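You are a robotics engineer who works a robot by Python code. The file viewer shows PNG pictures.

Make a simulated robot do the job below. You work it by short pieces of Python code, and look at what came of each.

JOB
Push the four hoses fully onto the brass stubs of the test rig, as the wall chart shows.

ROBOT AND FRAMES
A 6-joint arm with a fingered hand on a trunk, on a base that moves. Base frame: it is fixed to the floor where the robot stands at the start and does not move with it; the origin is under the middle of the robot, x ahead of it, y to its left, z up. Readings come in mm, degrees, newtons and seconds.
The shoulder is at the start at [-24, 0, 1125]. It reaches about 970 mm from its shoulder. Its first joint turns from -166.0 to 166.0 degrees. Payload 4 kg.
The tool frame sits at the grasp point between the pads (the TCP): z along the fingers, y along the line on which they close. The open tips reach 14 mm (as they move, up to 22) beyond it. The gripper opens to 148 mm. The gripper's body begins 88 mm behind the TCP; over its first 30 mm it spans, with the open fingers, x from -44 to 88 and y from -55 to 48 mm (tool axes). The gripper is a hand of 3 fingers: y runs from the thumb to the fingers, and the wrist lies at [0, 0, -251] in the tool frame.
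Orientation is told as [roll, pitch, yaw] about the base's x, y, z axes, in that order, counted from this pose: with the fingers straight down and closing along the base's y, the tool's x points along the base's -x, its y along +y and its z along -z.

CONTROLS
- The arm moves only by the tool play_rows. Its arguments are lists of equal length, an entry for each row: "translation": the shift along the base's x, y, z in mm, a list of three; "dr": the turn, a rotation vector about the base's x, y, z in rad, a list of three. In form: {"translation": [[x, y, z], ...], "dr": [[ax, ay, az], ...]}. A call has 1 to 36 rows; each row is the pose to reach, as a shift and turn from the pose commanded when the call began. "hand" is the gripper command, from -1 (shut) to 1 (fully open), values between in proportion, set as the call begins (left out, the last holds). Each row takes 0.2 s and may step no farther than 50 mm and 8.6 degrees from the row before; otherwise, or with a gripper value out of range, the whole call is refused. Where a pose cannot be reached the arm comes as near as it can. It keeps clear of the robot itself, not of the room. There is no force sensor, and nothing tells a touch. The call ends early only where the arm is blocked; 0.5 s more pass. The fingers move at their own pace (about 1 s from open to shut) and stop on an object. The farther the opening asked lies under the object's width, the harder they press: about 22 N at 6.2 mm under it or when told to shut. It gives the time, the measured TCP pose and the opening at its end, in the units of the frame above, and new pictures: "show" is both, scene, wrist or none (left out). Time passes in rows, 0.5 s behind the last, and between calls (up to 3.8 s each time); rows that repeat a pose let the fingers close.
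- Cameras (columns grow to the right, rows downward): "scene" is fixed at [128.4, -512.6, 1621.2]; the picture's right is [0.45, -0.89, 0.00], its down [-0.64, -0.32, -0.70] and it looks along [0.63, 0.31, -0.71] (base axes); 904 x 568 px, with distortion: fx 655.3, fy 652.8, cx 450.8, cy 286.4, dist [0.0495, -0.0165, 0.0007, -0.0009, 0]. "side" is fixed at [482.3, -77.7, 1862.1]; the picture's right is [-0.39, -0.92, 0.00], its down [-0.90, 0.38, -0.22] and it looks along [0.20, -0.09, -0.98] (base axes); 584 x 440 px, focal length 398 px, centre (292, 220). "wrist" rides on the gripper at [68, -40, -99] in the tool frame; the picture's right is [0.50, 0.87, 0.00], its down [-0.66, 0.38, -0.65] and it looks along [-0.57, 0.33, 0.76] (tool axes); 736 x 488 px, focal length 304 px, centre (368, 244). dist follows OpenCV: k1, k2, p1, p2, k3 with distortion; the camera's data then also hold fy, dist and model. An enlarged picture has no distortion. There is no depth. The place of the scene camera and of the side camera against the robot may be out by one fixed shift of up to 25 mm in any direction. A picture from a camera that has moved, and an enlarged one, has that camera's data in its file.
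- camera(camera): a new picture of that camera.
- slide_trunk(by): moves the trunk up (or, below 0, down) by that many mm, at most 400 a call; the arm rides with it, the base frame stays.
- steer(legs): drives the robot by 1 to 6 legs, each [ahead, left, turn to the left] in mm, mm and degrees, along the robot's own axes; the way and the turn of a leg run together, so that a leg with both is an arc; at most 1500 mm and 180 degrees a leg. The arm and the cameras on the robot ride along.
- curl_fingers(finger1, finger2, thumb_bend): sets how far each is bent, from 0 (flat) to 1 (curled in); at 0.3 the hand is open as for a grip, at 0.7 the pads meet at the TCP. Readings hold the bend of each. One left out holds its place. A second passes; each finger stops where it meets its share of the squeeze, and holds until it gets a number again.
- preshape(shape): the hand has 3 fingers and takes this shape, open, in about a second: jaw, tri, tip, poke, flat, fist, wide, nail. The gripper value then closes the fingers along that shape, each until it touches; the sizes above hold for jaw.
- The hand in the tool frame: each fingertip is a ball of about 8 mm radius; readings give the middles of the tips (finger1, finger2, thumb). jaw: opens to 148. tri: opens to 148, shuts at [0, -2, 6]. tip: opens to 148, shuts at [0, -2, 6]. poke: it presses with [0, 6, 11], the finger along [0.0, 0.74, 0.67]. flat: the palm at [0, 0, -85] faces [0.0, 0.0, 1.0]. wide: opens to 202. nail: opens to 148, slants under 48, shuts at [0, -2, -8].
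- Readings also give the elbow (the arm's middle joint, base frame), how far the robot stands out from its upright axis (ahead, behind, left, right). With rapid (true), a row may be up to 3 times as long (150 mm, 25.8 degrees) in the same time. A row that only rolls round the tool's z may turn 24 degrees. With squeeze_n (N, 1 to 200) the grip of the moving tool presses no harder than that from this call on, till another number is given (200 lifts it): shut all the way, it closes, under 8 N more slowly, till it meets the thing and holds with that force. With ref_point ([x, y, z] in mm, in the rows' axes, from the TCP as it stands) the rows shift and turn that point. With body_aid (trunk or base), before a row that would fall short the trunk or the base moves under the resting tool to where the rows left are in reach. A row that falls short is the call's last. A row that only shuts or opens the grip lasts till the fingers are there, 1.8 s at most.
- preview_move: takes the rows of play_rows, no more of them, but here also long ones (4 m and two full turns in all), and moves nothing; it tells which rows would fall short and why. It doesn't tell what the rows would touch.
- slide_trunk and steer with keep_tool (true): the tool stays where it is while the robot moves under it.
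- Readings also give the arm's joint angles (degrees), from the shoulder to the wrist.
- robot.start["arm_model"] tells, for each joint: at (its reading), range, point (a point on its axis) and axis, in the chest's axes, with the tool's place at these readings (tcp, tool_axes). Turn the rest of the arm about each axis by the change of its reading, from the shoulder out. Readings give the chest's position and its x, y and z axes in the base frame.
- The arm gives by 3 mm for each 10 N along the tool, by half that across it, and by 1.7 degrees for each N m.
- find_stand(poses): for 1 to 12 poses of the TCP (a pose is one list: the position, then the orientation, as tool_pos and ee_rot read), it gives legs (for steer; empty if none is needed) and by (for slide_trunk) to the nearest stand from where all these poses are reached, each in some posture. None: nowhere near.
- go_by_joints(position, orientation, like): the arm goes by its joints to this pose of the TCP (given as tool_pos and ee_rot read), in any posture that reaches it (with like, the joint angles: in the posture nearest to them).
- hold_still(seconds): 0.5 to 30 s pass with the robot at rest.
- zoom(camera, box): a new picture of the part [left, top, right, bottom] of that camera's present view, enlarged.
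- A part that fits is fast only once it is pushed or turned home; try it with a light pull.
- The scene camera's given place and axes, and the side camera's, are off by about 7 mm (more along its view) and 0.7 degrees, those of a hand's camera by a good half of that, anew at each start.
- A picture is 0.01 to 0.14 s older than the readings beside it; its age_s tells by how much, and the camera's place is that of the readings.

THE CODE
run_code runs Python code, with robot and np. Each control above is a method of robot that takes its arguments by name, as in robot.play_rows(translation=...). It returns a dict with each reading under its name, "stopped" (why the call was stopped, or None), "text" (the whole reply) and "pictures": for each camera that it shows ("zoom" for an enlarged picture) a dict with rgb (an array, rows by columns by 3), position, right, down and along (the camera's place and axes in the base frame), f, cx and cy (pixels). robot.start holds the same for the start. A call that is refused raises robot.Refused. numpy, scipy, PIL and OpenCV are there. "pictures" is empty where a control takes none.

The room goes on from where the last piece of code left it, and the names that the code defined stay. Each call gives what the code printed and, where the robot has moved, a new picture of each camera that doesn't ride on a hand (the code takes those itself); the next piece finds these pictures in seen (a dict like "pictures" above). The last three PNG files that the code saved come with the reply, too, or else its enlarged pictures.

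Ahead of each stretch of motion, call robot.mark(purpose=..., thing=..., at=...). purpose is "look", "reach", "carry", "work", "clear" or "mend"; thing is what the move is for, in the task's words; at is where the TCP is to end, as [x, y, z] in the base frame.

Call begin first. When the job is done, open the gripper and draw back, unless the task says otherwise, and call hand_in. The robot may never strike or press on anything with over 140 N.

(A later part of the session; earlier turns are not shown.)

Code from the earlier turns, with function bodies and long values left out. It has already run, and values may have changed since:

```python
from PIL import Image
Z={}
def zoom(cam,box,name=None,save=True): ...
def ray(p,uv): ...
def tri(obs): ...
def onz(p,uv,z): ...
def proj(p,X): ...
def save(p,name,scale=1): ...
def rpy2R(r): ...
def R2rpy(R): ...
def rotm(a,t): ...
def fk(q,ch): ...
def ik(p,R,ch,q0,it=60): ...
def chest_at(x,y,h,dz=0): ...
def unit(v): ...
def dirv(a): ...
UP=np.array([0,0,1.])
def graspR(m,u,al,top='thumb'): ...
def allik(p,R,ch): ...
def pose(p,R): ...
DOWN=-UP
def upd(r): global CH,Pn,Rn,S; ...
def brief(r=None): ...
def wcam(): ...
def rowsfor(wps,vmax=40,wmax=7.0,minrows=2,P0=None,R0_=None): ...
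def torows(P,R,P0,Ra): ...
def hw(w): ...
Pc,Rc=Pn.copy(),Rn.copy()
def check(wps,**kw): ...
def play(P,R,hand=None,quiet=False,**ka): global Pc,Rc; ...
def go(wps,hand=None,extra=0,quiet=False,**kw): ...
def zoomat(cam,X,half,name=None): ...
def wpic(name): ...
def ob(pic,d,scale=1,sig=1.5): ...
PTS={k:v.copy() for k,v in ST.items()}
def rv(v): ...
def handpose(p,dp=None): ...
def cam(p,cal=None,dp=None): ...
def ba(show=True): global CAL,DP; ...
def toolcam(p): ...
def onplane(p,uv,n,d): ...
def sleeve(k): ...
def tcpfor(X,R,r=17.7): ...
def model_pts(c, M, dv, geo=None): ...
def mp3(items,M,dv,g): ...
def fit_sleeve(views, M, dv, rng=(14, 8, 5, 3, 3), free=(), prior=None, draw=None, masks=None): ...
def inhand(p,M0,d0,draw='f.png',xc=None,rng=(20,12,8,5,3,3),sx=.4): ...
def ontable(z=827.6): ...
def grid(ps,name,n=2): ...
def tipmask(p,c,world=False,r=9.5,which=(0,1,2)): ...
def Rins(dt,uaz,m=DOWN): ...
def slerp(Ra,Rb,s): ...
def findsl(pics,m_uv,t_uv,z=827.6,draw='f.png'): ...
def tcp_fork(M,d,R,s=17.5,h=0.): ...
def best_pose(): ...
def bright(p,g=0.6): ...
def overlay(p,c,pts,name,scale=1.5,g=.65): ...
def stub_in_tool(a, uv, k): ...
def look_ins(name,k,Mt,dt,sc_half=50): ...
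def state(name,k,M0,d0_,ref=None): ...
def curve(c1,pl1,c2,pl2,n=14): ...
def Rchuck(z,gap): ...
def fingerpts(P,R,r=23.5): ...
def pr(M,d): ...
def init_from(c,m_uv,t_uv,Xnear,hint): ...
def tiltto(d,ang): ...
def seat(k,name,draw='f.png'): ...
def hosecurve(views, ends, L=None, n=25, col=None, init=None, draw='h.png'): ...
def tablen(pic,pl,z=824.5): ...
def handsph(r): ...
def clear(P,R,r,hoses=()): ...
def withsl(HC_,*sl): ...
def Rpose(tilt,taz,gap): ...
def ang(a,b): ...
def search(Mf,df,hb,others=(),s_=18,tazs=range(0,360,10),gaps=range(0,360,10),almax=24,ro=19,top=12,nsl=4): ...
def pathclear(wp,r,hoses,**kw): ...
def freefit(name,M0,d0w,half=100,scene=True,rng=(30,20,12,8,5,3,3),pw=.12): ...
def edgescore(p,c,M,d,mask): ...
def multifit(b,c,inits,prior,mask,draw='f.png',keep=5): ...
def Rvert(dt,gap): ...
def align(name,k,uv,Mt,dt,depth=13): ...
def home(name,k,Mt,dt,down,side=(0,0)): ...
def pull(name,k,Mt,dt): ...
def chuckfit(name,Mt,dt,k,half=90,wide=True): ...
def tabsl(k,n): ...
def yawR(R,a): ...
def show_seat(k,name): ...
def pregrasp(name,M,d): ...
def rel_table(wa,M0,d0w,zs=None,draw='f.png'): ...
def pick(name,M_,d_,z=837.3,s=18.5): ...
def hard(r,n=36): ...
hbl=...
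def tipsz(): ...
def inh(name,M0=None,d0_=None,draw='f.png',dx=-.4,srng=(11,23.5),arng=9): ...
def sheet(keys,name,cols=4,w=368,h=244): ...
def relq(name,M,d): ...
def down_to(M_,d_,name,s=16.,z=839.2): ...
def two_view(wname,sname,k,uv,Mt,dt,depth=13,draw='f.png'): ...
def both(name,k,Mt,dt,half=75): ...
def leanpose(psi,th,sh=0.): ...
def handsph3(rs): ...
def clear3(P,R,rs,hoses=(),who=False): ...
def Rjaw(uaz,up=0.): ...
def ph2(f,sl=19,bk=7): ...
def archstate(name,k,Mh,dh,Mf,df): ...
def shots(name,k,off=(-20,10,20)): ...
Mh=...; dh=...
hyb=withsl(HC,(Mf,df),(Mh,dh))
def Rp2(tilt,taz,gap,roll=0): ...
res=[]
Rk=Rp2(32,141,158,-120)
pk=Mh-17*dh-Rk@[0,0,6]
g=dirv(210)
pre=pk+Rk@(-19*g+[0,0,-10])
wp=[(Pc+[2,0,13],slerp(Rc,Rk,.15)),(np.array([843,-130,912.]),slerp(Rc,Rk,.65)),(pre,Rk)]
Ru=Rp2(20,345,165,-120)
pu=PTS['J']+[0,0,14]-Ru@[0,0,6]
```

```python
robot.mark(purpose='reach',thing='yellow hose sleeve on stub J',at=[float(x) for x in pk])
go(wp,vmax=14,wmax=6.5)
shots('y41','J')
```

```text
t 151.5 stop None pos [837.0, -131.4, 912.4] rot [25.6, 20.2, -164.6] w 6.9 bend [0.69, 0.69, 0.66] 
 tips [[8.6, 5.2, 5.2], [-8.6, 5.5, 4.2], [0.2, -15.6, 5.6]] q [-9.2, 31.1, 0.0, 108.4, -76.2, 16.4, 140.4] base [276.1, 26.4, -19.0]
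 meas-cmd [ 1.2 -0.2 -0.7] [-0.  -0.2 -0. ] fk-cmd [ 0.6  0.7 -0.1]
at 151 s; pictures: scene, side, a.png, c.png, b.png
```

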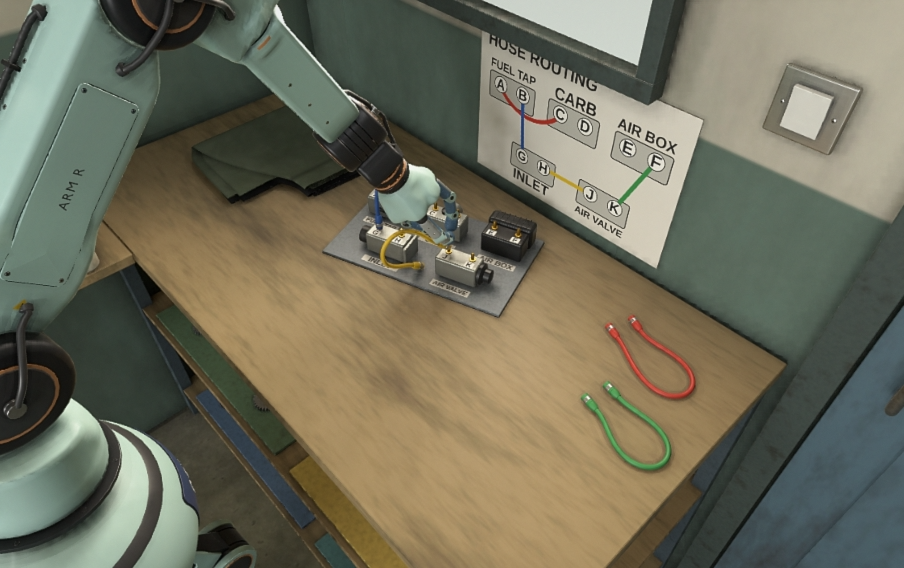

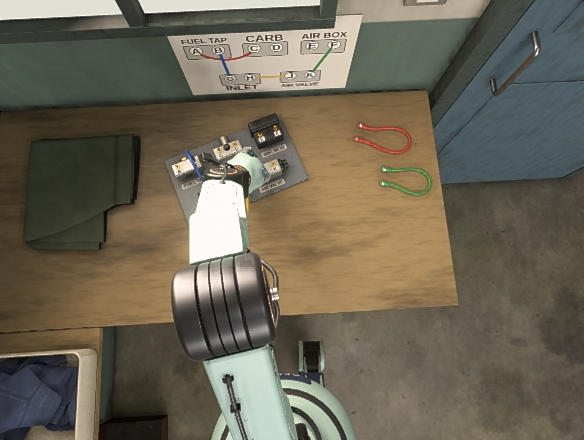

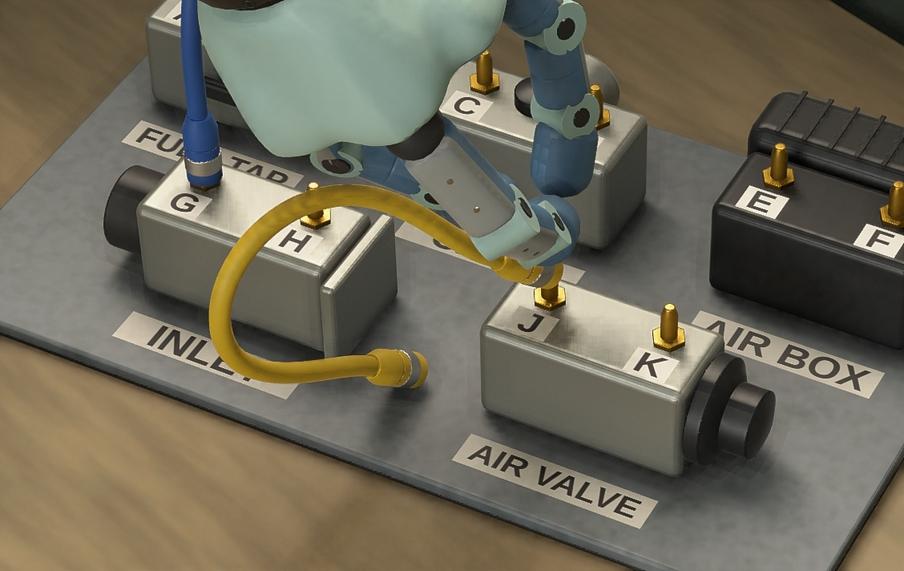

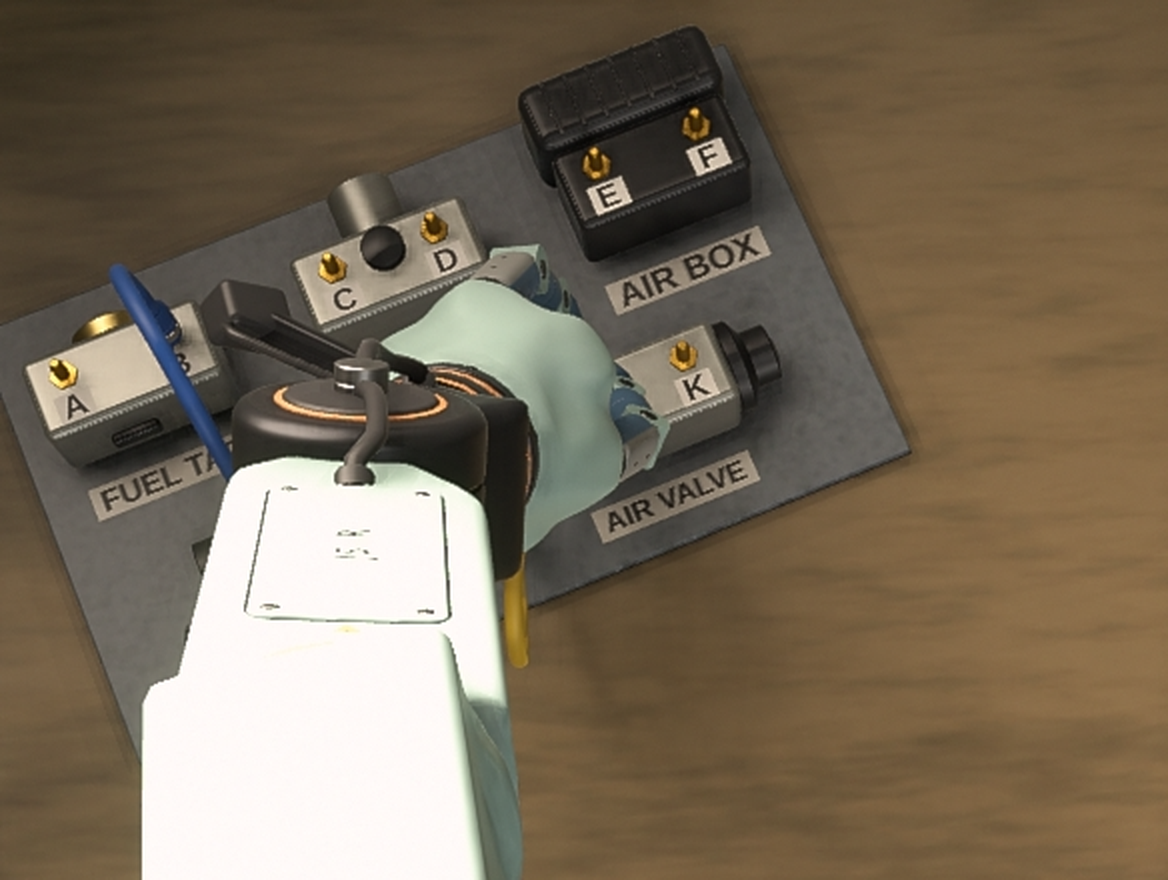

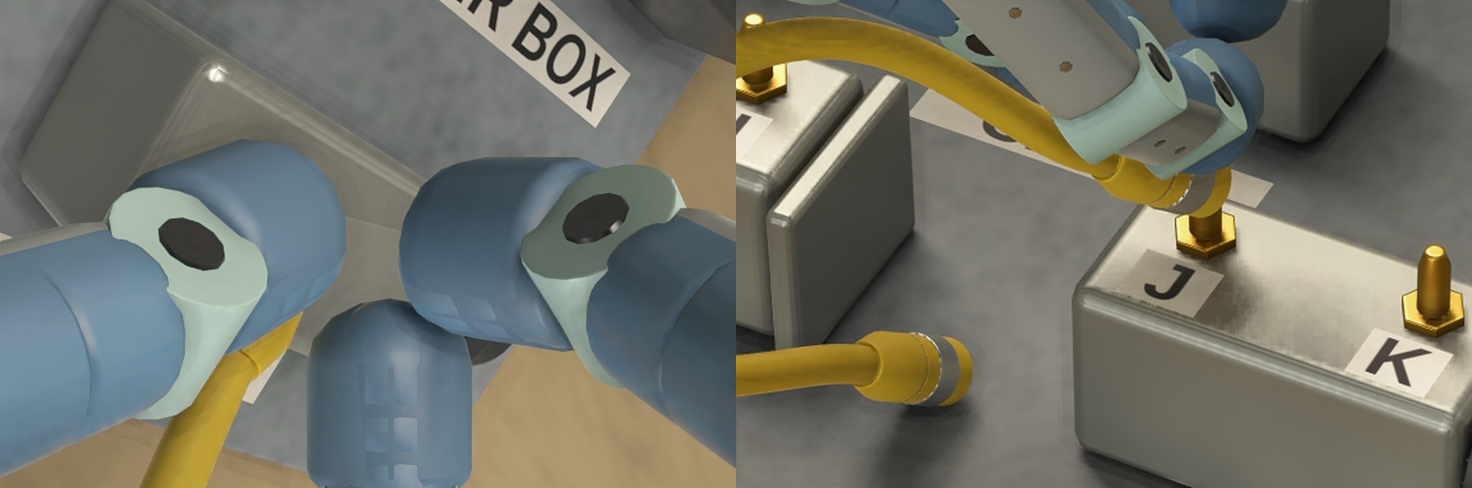

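```python
p=pk+[-.8,-.5,0]
play([Pc+(p-Pc)*f for f in(.08,.35,.7,.93,1)],[Rk]*5,hand=hw(26),squeeze_n=14)
Mt,dt=freefit('y42',Mh,dh)
```

```text
t 152.9 stop None pos [822.4, -130.4, 894.7] rot [25.6, 20.2, -164.6] w 26.8 bend [0.63, 0.63, 0.63] 
 tips [[19.2, 11.3, 6.0], [-18.2, 11.0, 6.0], [-0.8, -20.7, 6.0]] q [-8.9, 32.1, 0.0, 111.0, -89.1, 15.8, 153.7] base [276.1, 26.4, -19.0]
 meas-cmd [-0.9  0.1 -0.5] [-0.  -0.2 -0. ] fk-cmd [ 0.6 -0.2  0.1]
fit inliers 81/88 {}
tool M [ 5.9  1.2 21.5] d [0.31, 0.15, 0.94] world [ 837.5 -137.3  879.3] [0.68, -0.38, -0.63] at tips [ 0.9 -1.4  6. ] s 16.5
at 153 s; pictures: scene, side, f.png, a.png
```

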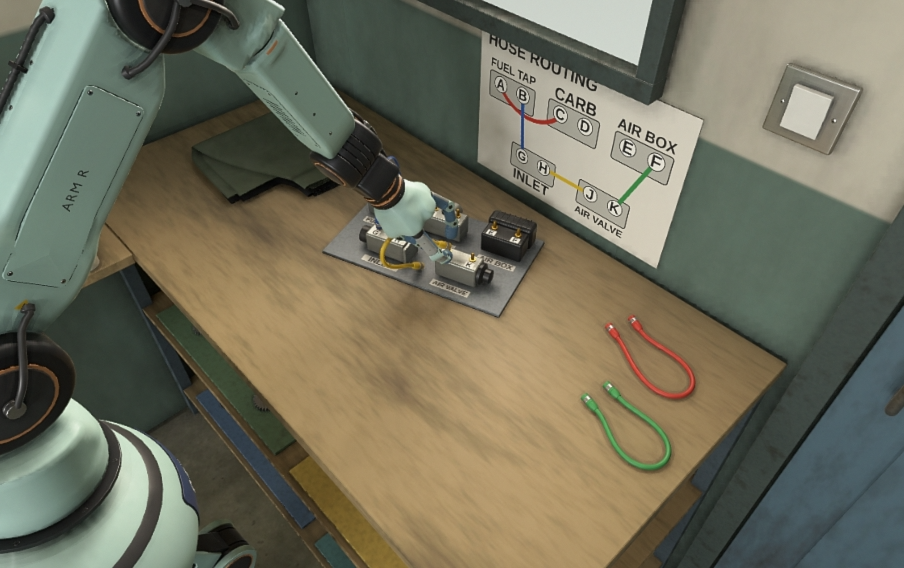

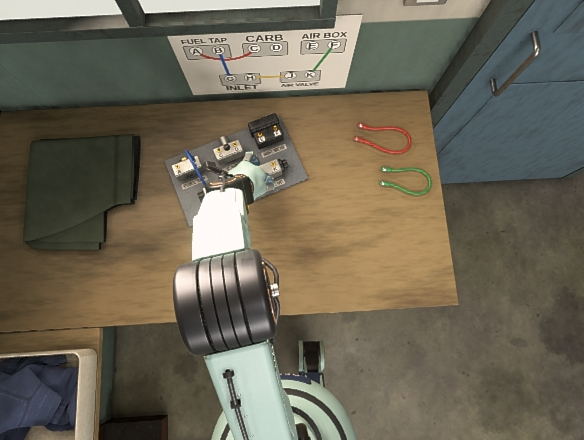

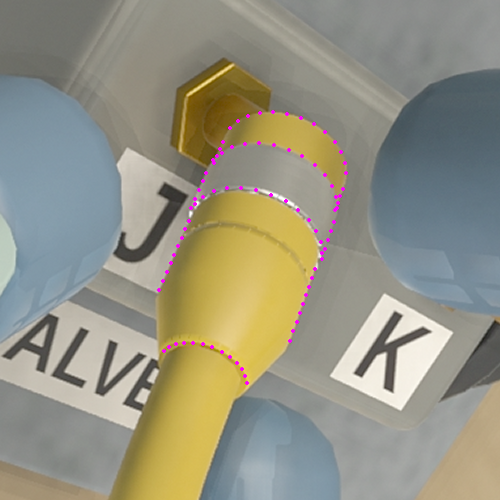

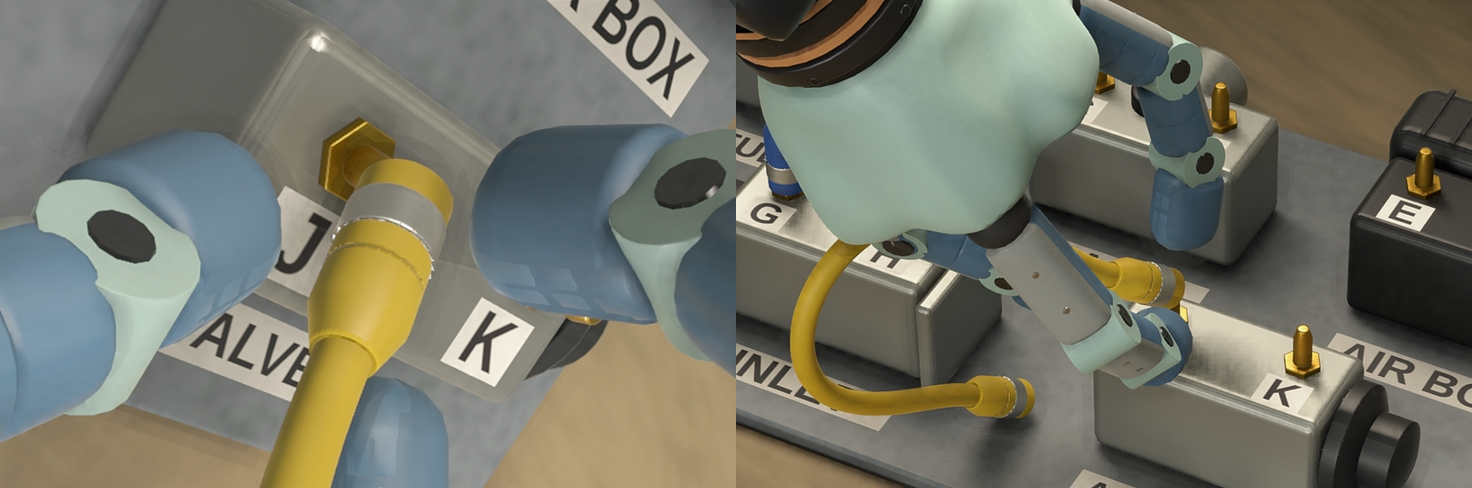

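```python
p=Pc+Rn@[.7,-1.4,0]
play([p],[Rc],quiet=True)
play([p]*2,[Rc]*2,hand=-1,squeeze_n=14)
Mt,dt=chuckfit('y43',Mt,dt,'J')
```

```text
t 154.9 stop None pos [823.2, -129.7, 892.9] rot [25.6, 20.2, -164.6] w 10.7 bend [0.68, 0.69, 0.67] 
 tips [[11.3, 7.0, 5.7], [-8.7, 5.1, 5.1], [0.8, -11.4, 4.6]] q [-9.1, 32.3, 0.0, 111.0, -89.5, 15.9, 154.1] base [276.1, 26.4, -19.0]
 meas-cmd [-0.6 -0.6 -2. ] [-0.  -0.2 -0. ] fk-cmd [ 0.1  0.  -1.4]
scores [515, 514, 510, 510, 508]
fit inliers 42/45 {}
M [ 4.2  2.7 20.1] d [0.206, 0.119, 0.971] world dir [0.601, -0.382, -0.702] s 15.4 mouth-stub [-2.4  0.2 -2.5]
at 155 s; pictures: scene, side, f.png, a.png
```

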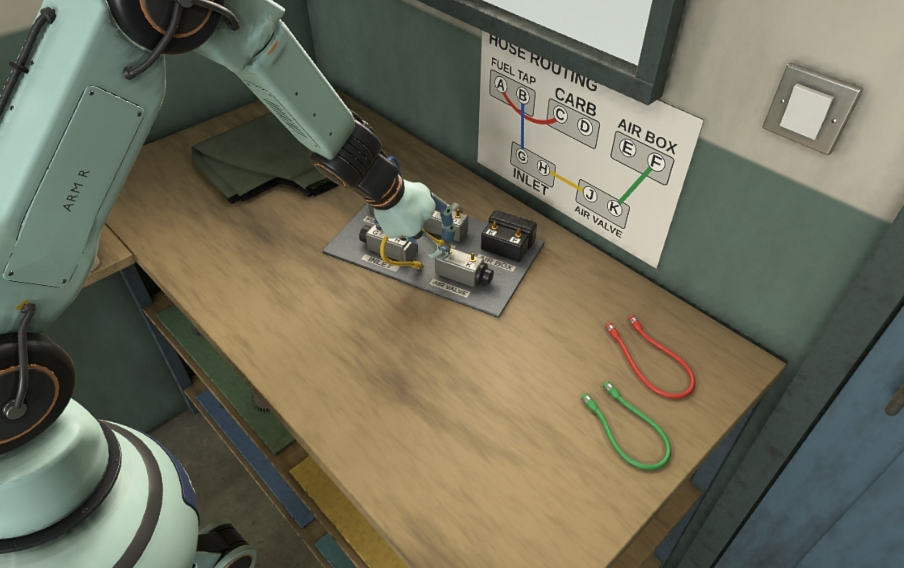

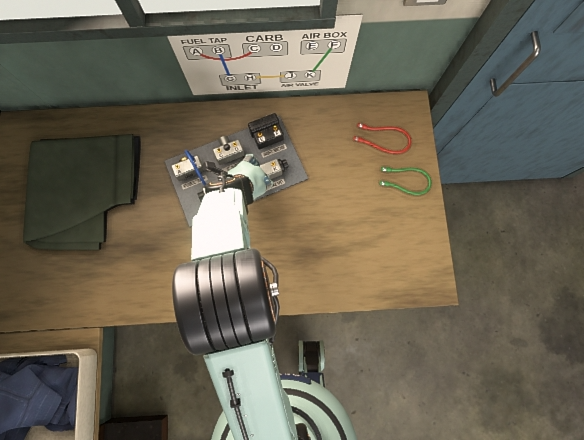

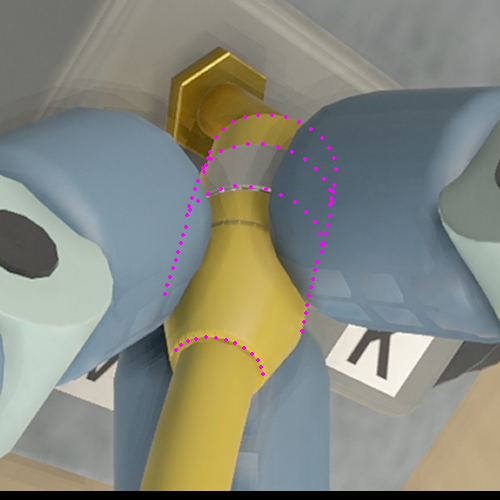

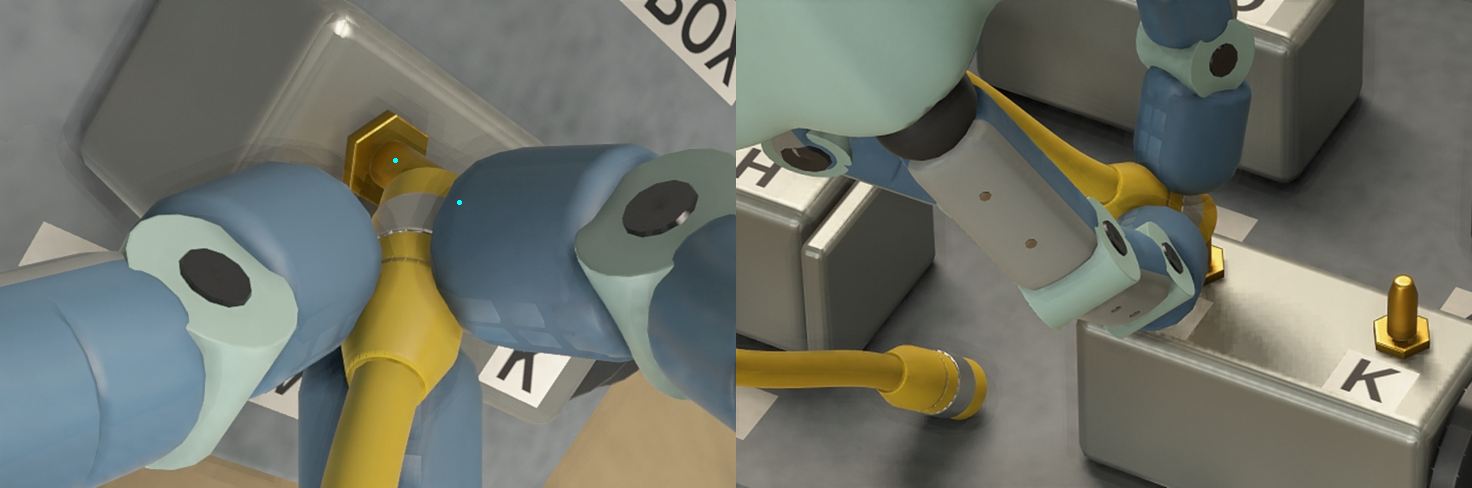

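```python
def Rv2(dt,gap,tg=210):
    yt=dirv(tg);yt=unit(yt-(yt@dt)*dt);g=dirv(gap)
    return np.c_[DOWN,g,np.cross(DOWN,g)]@np.c_[dt,yt,np.cross(dt,yt)].T
def swing(k,Mt,Ru,n=10,dep=3.,go_=True):
    m0=Pc+Rc@Mt;m1=PTS[k]-dep*UP;fs=(1-np.cos(np.pi*np.arange(1,n+1)/n))/2*.55+.45*np.arange(1,n+1)/n
    Rs=[slerp(Rc,Ru,f) for f in fs];Ps=[m0+(m1-m0)*f-R@Mt for f,R in zip(fs,Rs)]
    q=np.array(S['joint angles'],float)
    for p,R in zip(Ps,Rs):
        q,e=ik(p,R,CH,q)
        if not go_: print(p,q.round(0),round(e,1),np.round(clear(p,R,11.5,[hbl]),1))
    if go_: play(Ps,Rs)
    return Ps[-1]
Ru=Rv2(dt,170);print(R2rpy(Ru),Pc+Rc@Mt-PTS['J'])
pu=swing('J',Mt,Ru,go_=False);print(clear3(pu-[0,0,10],Ru,(11,11,11),who=True))
```

```text
[  -7.   -11.9 -159.3] [-2.2  0.5 -0.9]
[ 824.5 -129.5  895.4] [ -9.  32.   0. 109. -72.  16. 135.] 0.1 [ 5.7 32. ]
[ 825.5 -130.2  896.1] [ -8.  33.   0. 106. -50.  17. 113.] 0.1 [ 5.6 34.4]
[ 826.8 -131.1  896.9] [ -7.  34.   0. 102. -31.  22.  92.] 0.0 [ 5.3 38. ]
[ 828.5 -132.1  897.7] [ -6.  35.   0.  96. -19.  29.  78.] 0.0 [ 4.9 42.9]
[ 830.4 -133.2  898.3] [ -5.  38.   0.  90. -12.  38.  70.] 0.2 [ 4.3 46.5]
[ 832.4 -134.3  898.8] [-5. 41.  0. 83. -7. 47. 64.] 0.0 [ 3.7 50.9]
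[ 834.3 -135.4  899. ] [-4. 44.  0. 76. -5. 56. 60.] 0.0 [ 3.2 55.6]
[ 836.  -136.3  899.1] [-4. 48.  0. 69. -3. 64. 58.] 0.0 [ 2.8 60.1]
[ 837.4 -137.   899. ] [-3. 51.  0. 63. -2. 70. 56.] 0.0 [ 2.6 62.5]
[ 838.3 -137.5  898.9] [-3. 53.  0. 58. -2. 75. 55.] 0.0 [ 2.5 64.2]
([np.float64(-2.3953958530775026)], (np.int64(0), np.int64(22)))
at 155 s; pictures: none, as the robot has not moved
```

```python
robot.mark(purpose='work',thing='yellow hose on stub J',at=[float(x) for x in pu])
swing('J',Mt+.7*dt,Ru,n=11)
Mt,dt=chuckfit('y44',Mt,dt,'J')
```

```text
t 157.6 stop None pos [837.0, -138.1, 900.2] rot [-6.9, -11.8, -159.4] w 10.4 bend [0.68, 0.69, 0.67] 
 tips [[11.3, 7.0, 5.7], [-8.7, 5.1, 5.1], [0.0, -9.9, 5.1]] q [-3.2, 53.1, 0.0, 57.9, -1.9, 75.1, 54.9] base [276.1, 26.4, -19.0]
 meas-cmd [-1.3 -0.6  0.6] [-0.1 -0.1 -0.1] fk-cmd [0.6 1.2 0.6]
scores [404, 404, 404, 404, 404]
fit inliers 38/42 {}
M [ 3.8  3.  19.8] d [0.185, 0.12, 0.975] world dir [-0.018, -0.009, -1.0] s 14.9 mouth-stub [-0.5 -0.2 -1.4]
at 158 s; pictures: scene, side, f.png, a.png
```

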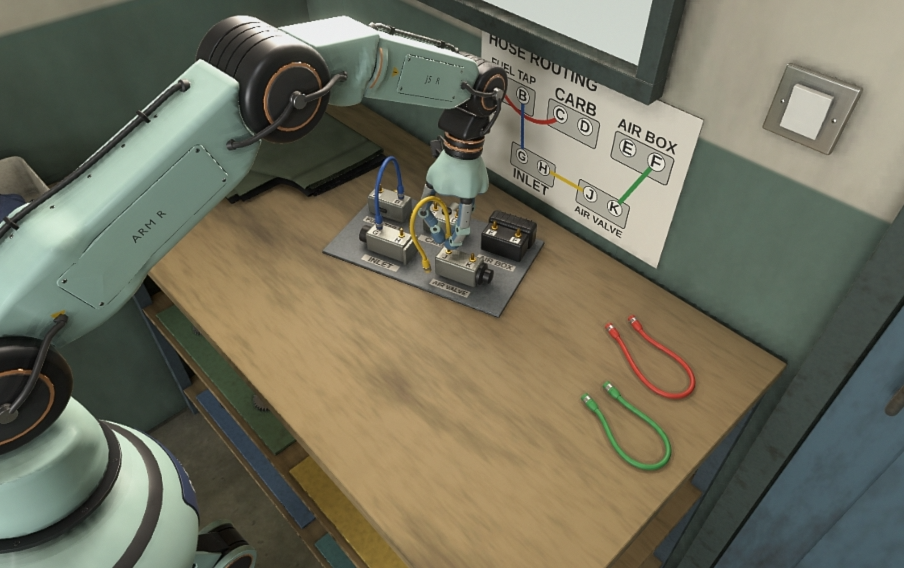

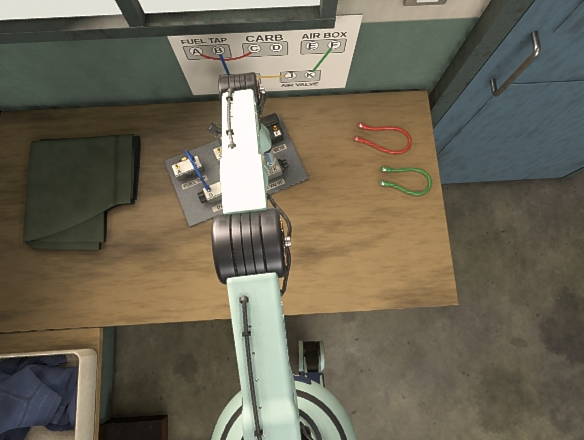

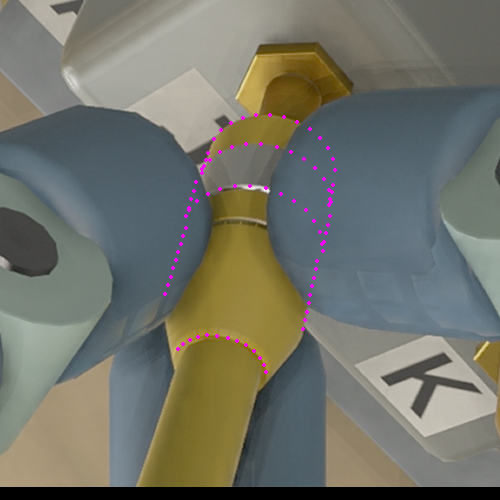

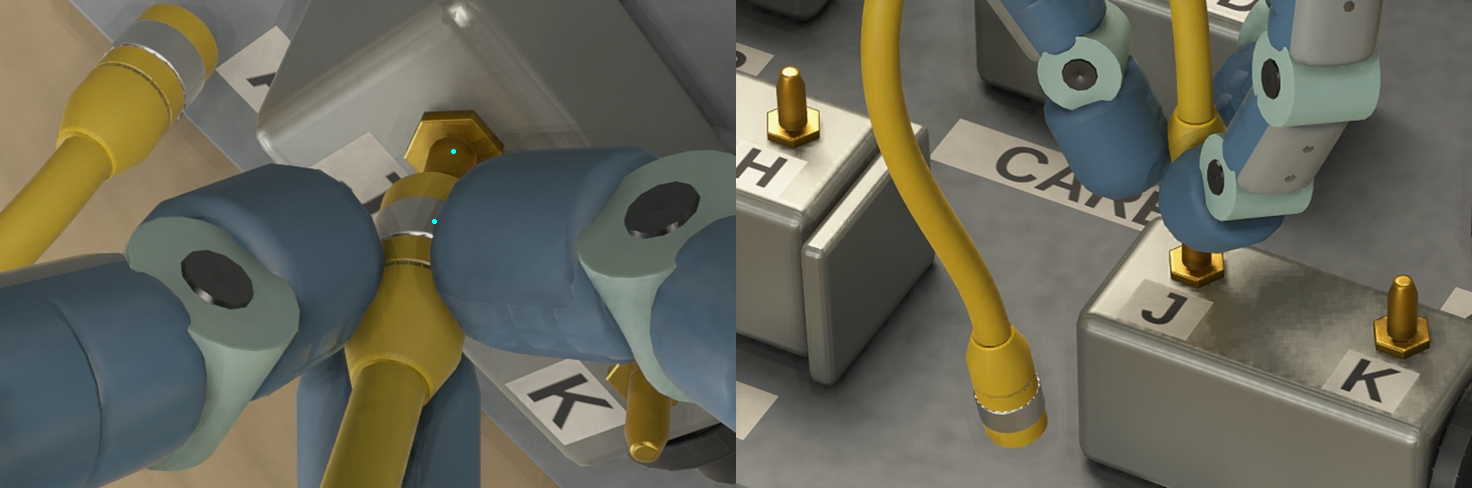

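```python
def freeend(name,M0,d0_,half=70,wrist=True,draw='f.png',hints=None):
    q=zoomat('scene',M0+[0,0,12],45,'s_'+name);b=zoomat('wrist',M0-12*d0_,half,'w'+name);ct=toolcam(b);P=best_pose()
    cw=dict(ct);cw['position']=P+Rn@ct['position']
    for a in('right','down','along'):cw[a]=Rn@ct[a]
    grid([bright(b,.8),dict(rgb=np.array(Image.fromarray(np.array(q['rgb']).astype(np.uint8)).resize((773,488),Image.LANCZOS)))],'a.png')
    return b,cw,q,cam(q)
cs=cam(Z['s_y44']);k_=Z['s_y44']['rgb'].shape[1]/773
b=Z['wy44'];ct=toolcam(b);P=best_pose();cw=dict(ct);cw['position']=P+Rn@ct['position']
for a in('right','down','along'):cw[a]=Rn@ct[a]
mf,e1=tri([(cs,np.array([1017-736,430])*k_),(cw,(180,35))]);tf,e2=tri([(cs,np.array([994-736,335])*k_),(cw,(88,150))]);print(mf,e1,tf,e2)
Mf,df=fit_sleeve([(Z['s_y44'],cs),(bright(b),cw)],mf,unit(mf-tf),rng=(14,10,8,5,3,3),draw='f.png');print('free',Mf,df.round(2).tolist(),'az',np.degrees(np.arctan2(*(Mf-PTS['J'])[[1,0]])),np.linalg.norm((Mf-PTS['J'])[:2]))
```

```text
[ 803.3 -115.1  842.8] [1.4, 1.4] [ 800.3 -112.8  869.8] [1.1, 1.1]
fit inliers 96/116 {}
free [ 803.9 -116.1  844.2] [0.15, -0.09, -0.99] az 147.91288238223547 40.623136654265764
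at 158 s; pictures: f.png
```

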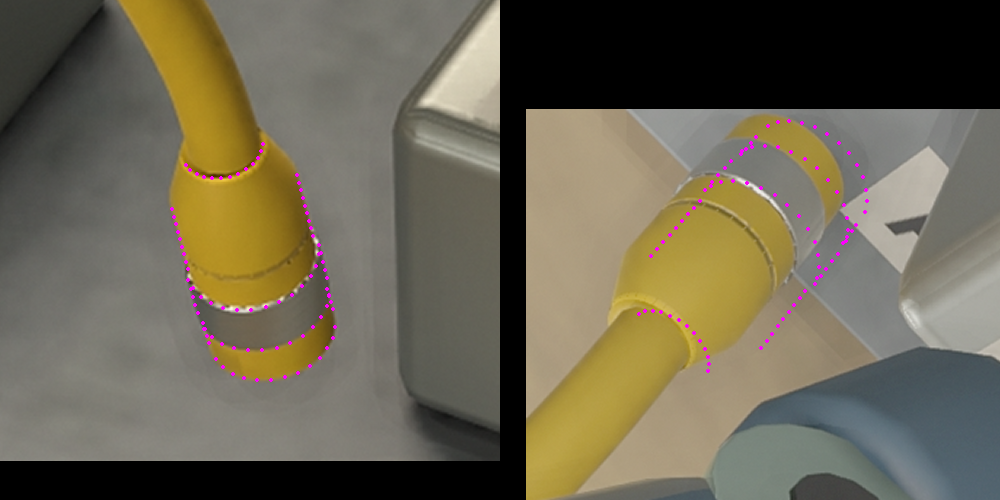

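```python
p0,R0a=align('y44','J',(454,157),Mt,dt);print(p0,Pc)
sh=(p0-Pc);sh[2]=0;sh*=.6
p=Pc+sh
play([p-UP*h for h in (1,3.5,6,8.5,8.5)],[Rc]*5,hand=-1,squeeze_n=200)
Mt,dt=chuckfit('y45',Mt,dt,'J',wide=False)
```

```text
tip-mouth [ 0.3 -0.3  1.8] tilt fix 1.1
[ 838.4 -137.9  901.4] [ 838.3 -137.5  899.6]
t 159.3 stop None pos [838.9, -138.1, 893.7] rot [-6.9, -11.8, -159.4] w 10.6 bend [0.68, 0.7, 0.68] 
 tips [[11.3, 7.0, 5.7], [-9.1, 3.8, 4.3], [0.0, -9.9, 5.1]] q [-3.2, 53.7, 0.0, 57.8, -1.9, 74.6, 55.0] base [276.1, 26.4, -19.0]
 meas-cmd [ 0.5 -0.4  2.6] [-0.1 -0.1 -0.1] fk-cmd [0.6 1.6 3. ]
scores [448, 426, 426, 425, 424]
fit inliers 33/41 {}
M [ 3.1  3.6 19.6] d [0.162, 0.12, 0.979] world dir [-0.04, -0.017, -0.999] s 14.9 mouth-stub [ 0.1 -0.9 -7.4]
at 159 s; pictures: scene, side, f.png, a.png
```

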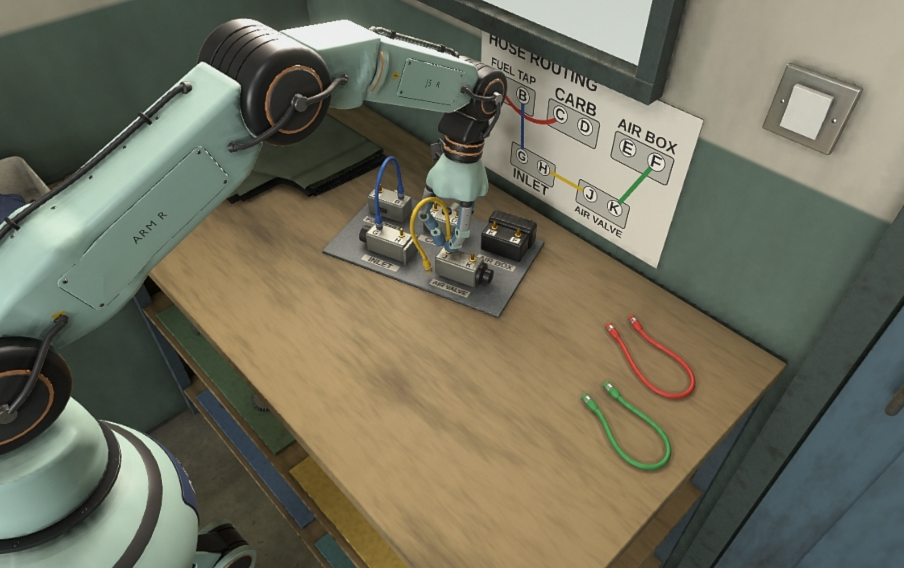

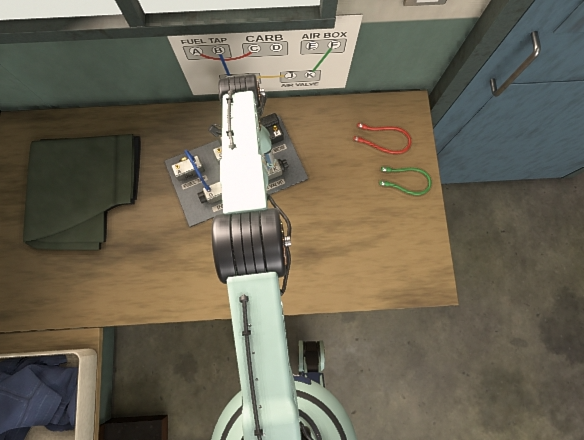

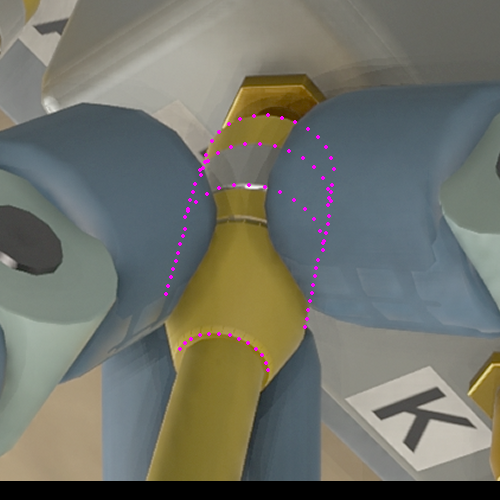

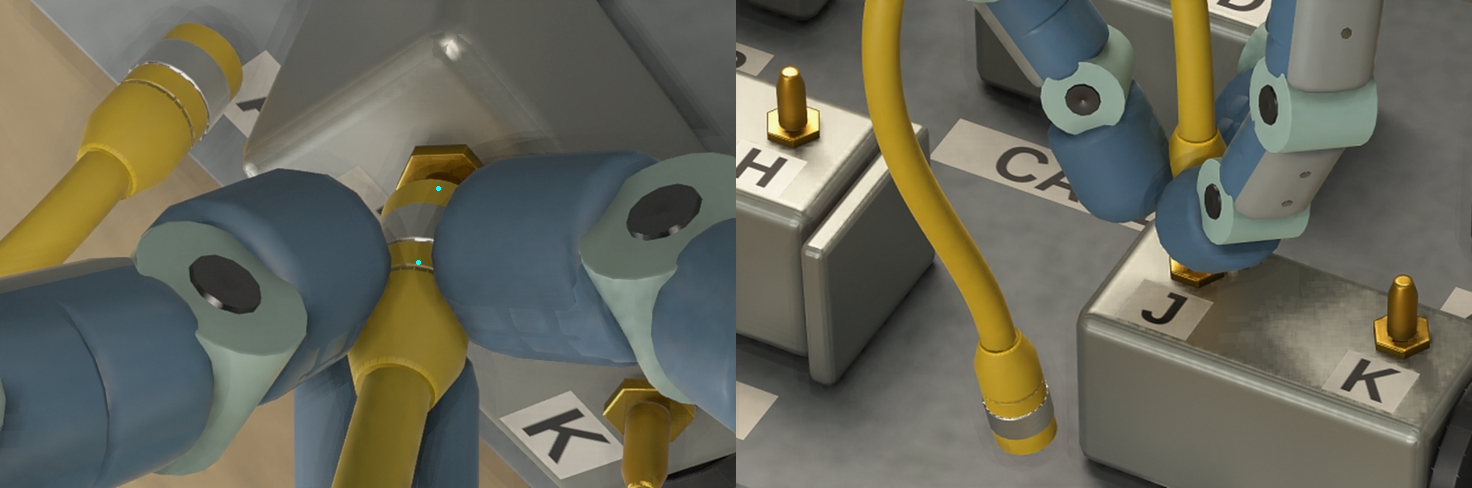

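```python
Mt,dt=home('y46','J',Mt,dt,11)
```

```text
t 161.0 stop None pos [838.6, -137.8, 887.7] rot [-6.9, -11.7, -159.4] w 11.5 bend [0.69, 0.7, 0.68] 
 tips [[11.2, 6.2, 3.6], [-8.8, 3.2, 3.5], [0.0, -9.9, 5.1]] q [-3.1, 54.5, 0.0, 57.6, -1.9, 74.0, 54.9] base [276.1, 26.4, -19.0]
 meas-cmd [ 0.2 -0.1  7.6] [-0.  -0.2 -0.1] fk-cmd [-0.3 -0.6  5.5]
scores [400, 394, 394, 393, 393]
fit inliers 34/40 {}
M [ 3.2  2.8 18.3] d [0.18, 0.11, 0.977] world dir [-0.024, -0.001, -1.0] s 14.5 mouth-stub [ -0.4  -1.2 -13.3]
at 161 s; pictures: scene, side, f.png, a.png
```

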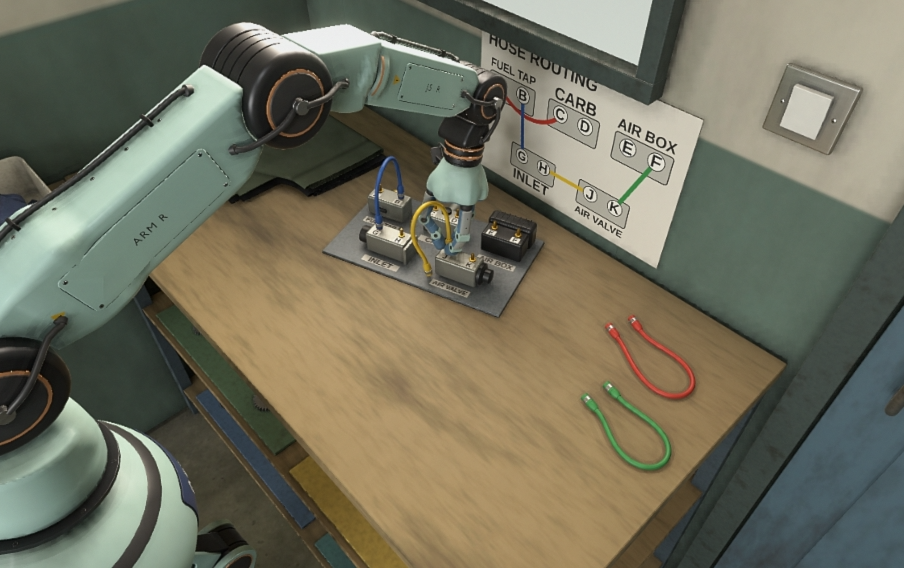

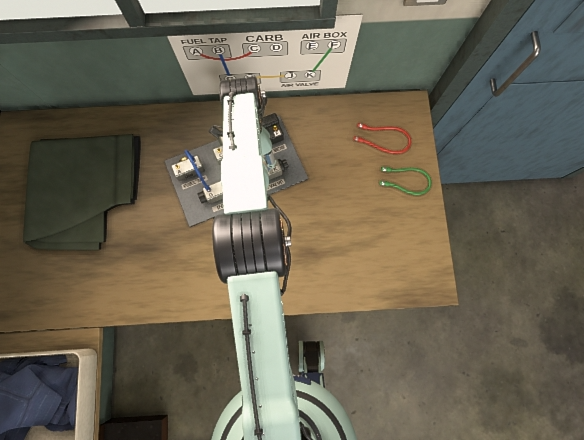

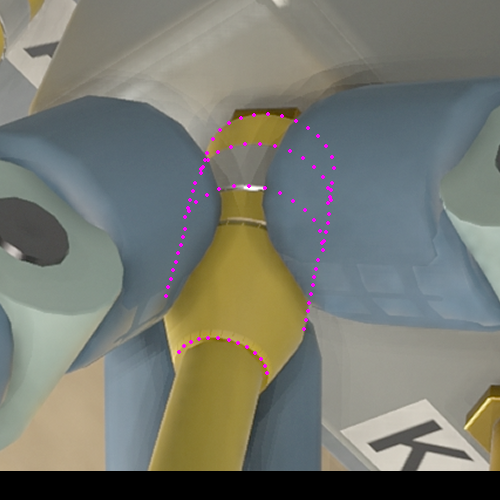

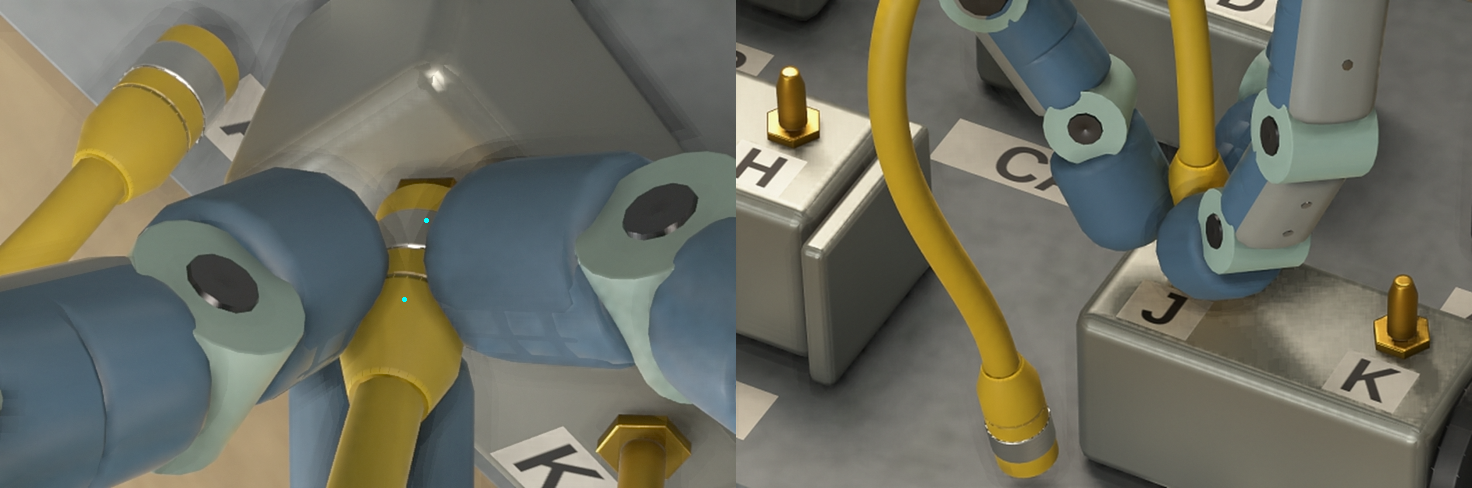

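```python
Mt,dt=pull('y47','J',Mt,dt)
```

```text
t 161.9 stop None pos [839.0, -137.7, 888.6] rot [-7.0, -12.0, -159.2] w 11.6 bend [0.68, 0.7, 0.67] 
 tips [[11.2, 6.2, 3.6], [-8.8, 3.2, 3.5], [0.0, -9.9, 5.1]] q [-3.1, 54.2, 0.0, 57.8, -1.9, 74.2, 54.8] base [276.1, 26.4, -19.0]
 meas-cmd [ 0.6  0.  -0.2] [-0.1  0.1  0.1] fk-cmd [-2.   0.4 -1.4]
scores [423, 422, 421, 421, 420]
fit inliers 39/41 {}
M [ 3.9  2.3 18.8] d [0.179, 0.117, 0.977] world dir [-0.029, -0.007, -1.0] s 15.1 mouth-stub [ -0.8   0.1 -12.5]
at 162 s; pictures: scene, side, f.png, a.png
```

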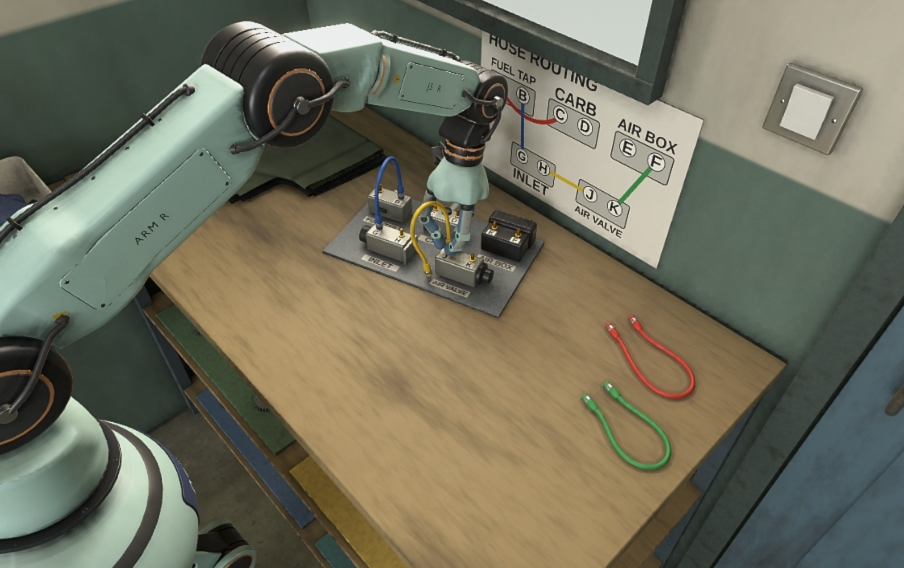

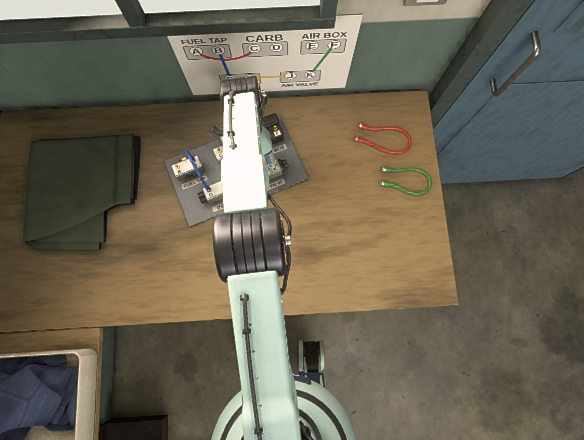

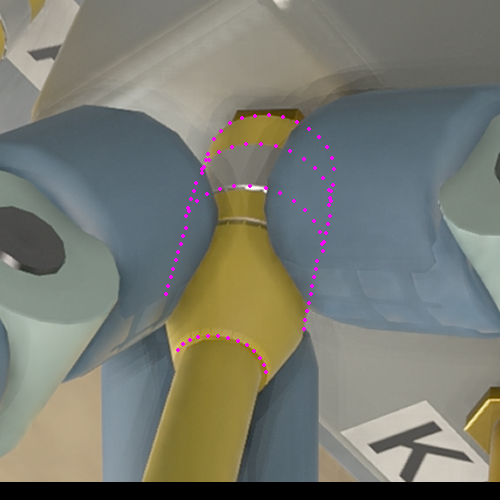

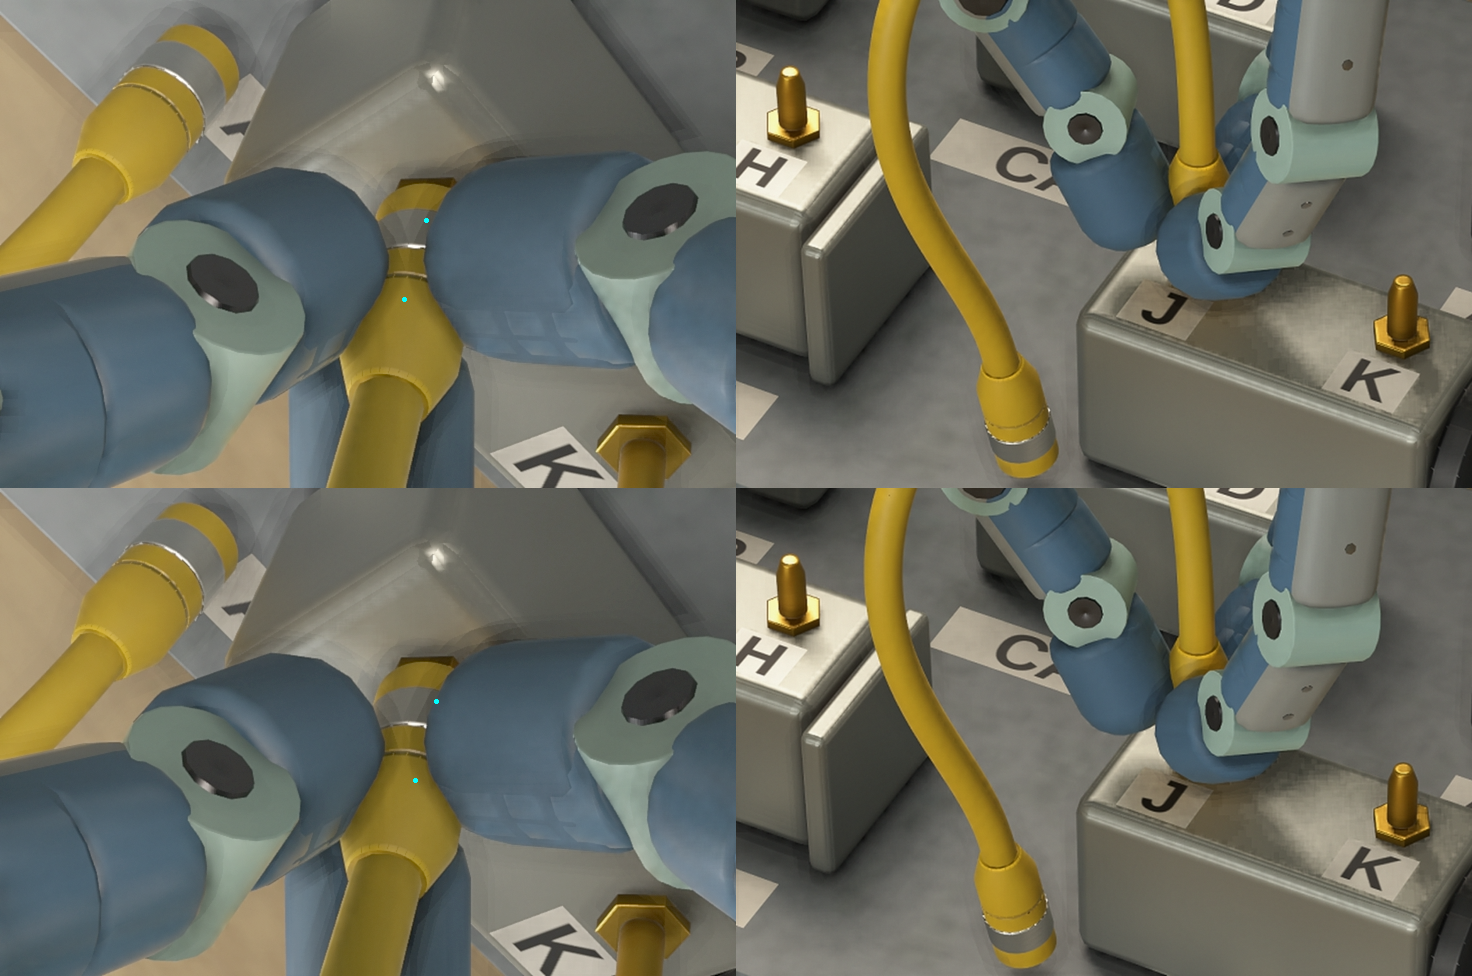

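```python
def wcam(b):
    ct=toolcam(b);P=best_pose();cw=dict(ct);cw['position']=P+Rn@ct['position']
    for a in('right','down','along'):cw[a]=Rn@ct[a]
    return cw
M0=np.array([804,-117,833.]);q=zoomat('scene',PTS['J']+[-25,15,15],90,'s_y48');cs=cam(q)
b=zoomat('wrist',M0+[-3,2,22],110,'wy48');cw=wcam(b)
save(q,'a.png');save(bright(b,.8),'b.png')
Mf,df=fit_sleeve([(q,cs),(bright(b),cw)],M0,unit([.17,-.1,-1]),rng=(30,24,14,10,8,5,3,3),draw='f.png');print('free',Mf,df.round(2).tolist())
```

```text
Traceback (most recent call last):
  File "code134", line 6, in <module>
    b=zoomat('wrist',M0+[-3,2,22],110,'wy48');cw=wcam(b)
  File "code13", line 28, in zoomat
    q=_z(cam,X,half,name);q['Pc']=Pc.copy();q['Rc']=Rc.copy();q['t']=S['time'];return q
  File "code11", line 3, in zoomat
    p={'scene':sc,'side':sd}.get(cam) or wcam()
                                         ~~~~^^
TypeError: wcam() missing 1 required positional argument: 'b'
at 162 s; pictures: 400_zoom.png
```

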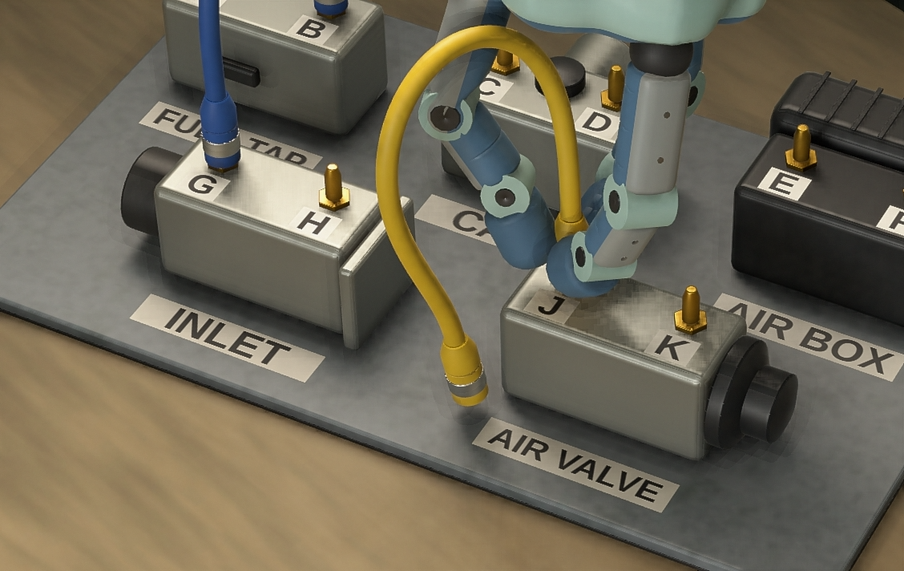

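```python
import linecache,re
wworld=wcam
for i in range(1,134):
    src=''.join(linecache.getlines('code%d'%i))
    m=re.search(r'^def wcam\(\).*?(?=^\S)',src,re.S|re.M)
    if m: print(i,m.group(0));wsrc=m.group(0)
exec(wsrc)
```

```text
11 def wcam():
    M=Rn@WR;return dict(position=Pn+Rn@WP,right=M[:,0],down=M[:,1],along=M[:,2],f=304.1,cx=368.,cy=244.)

at 162 s; pictures: none, as the robot has not moved
```

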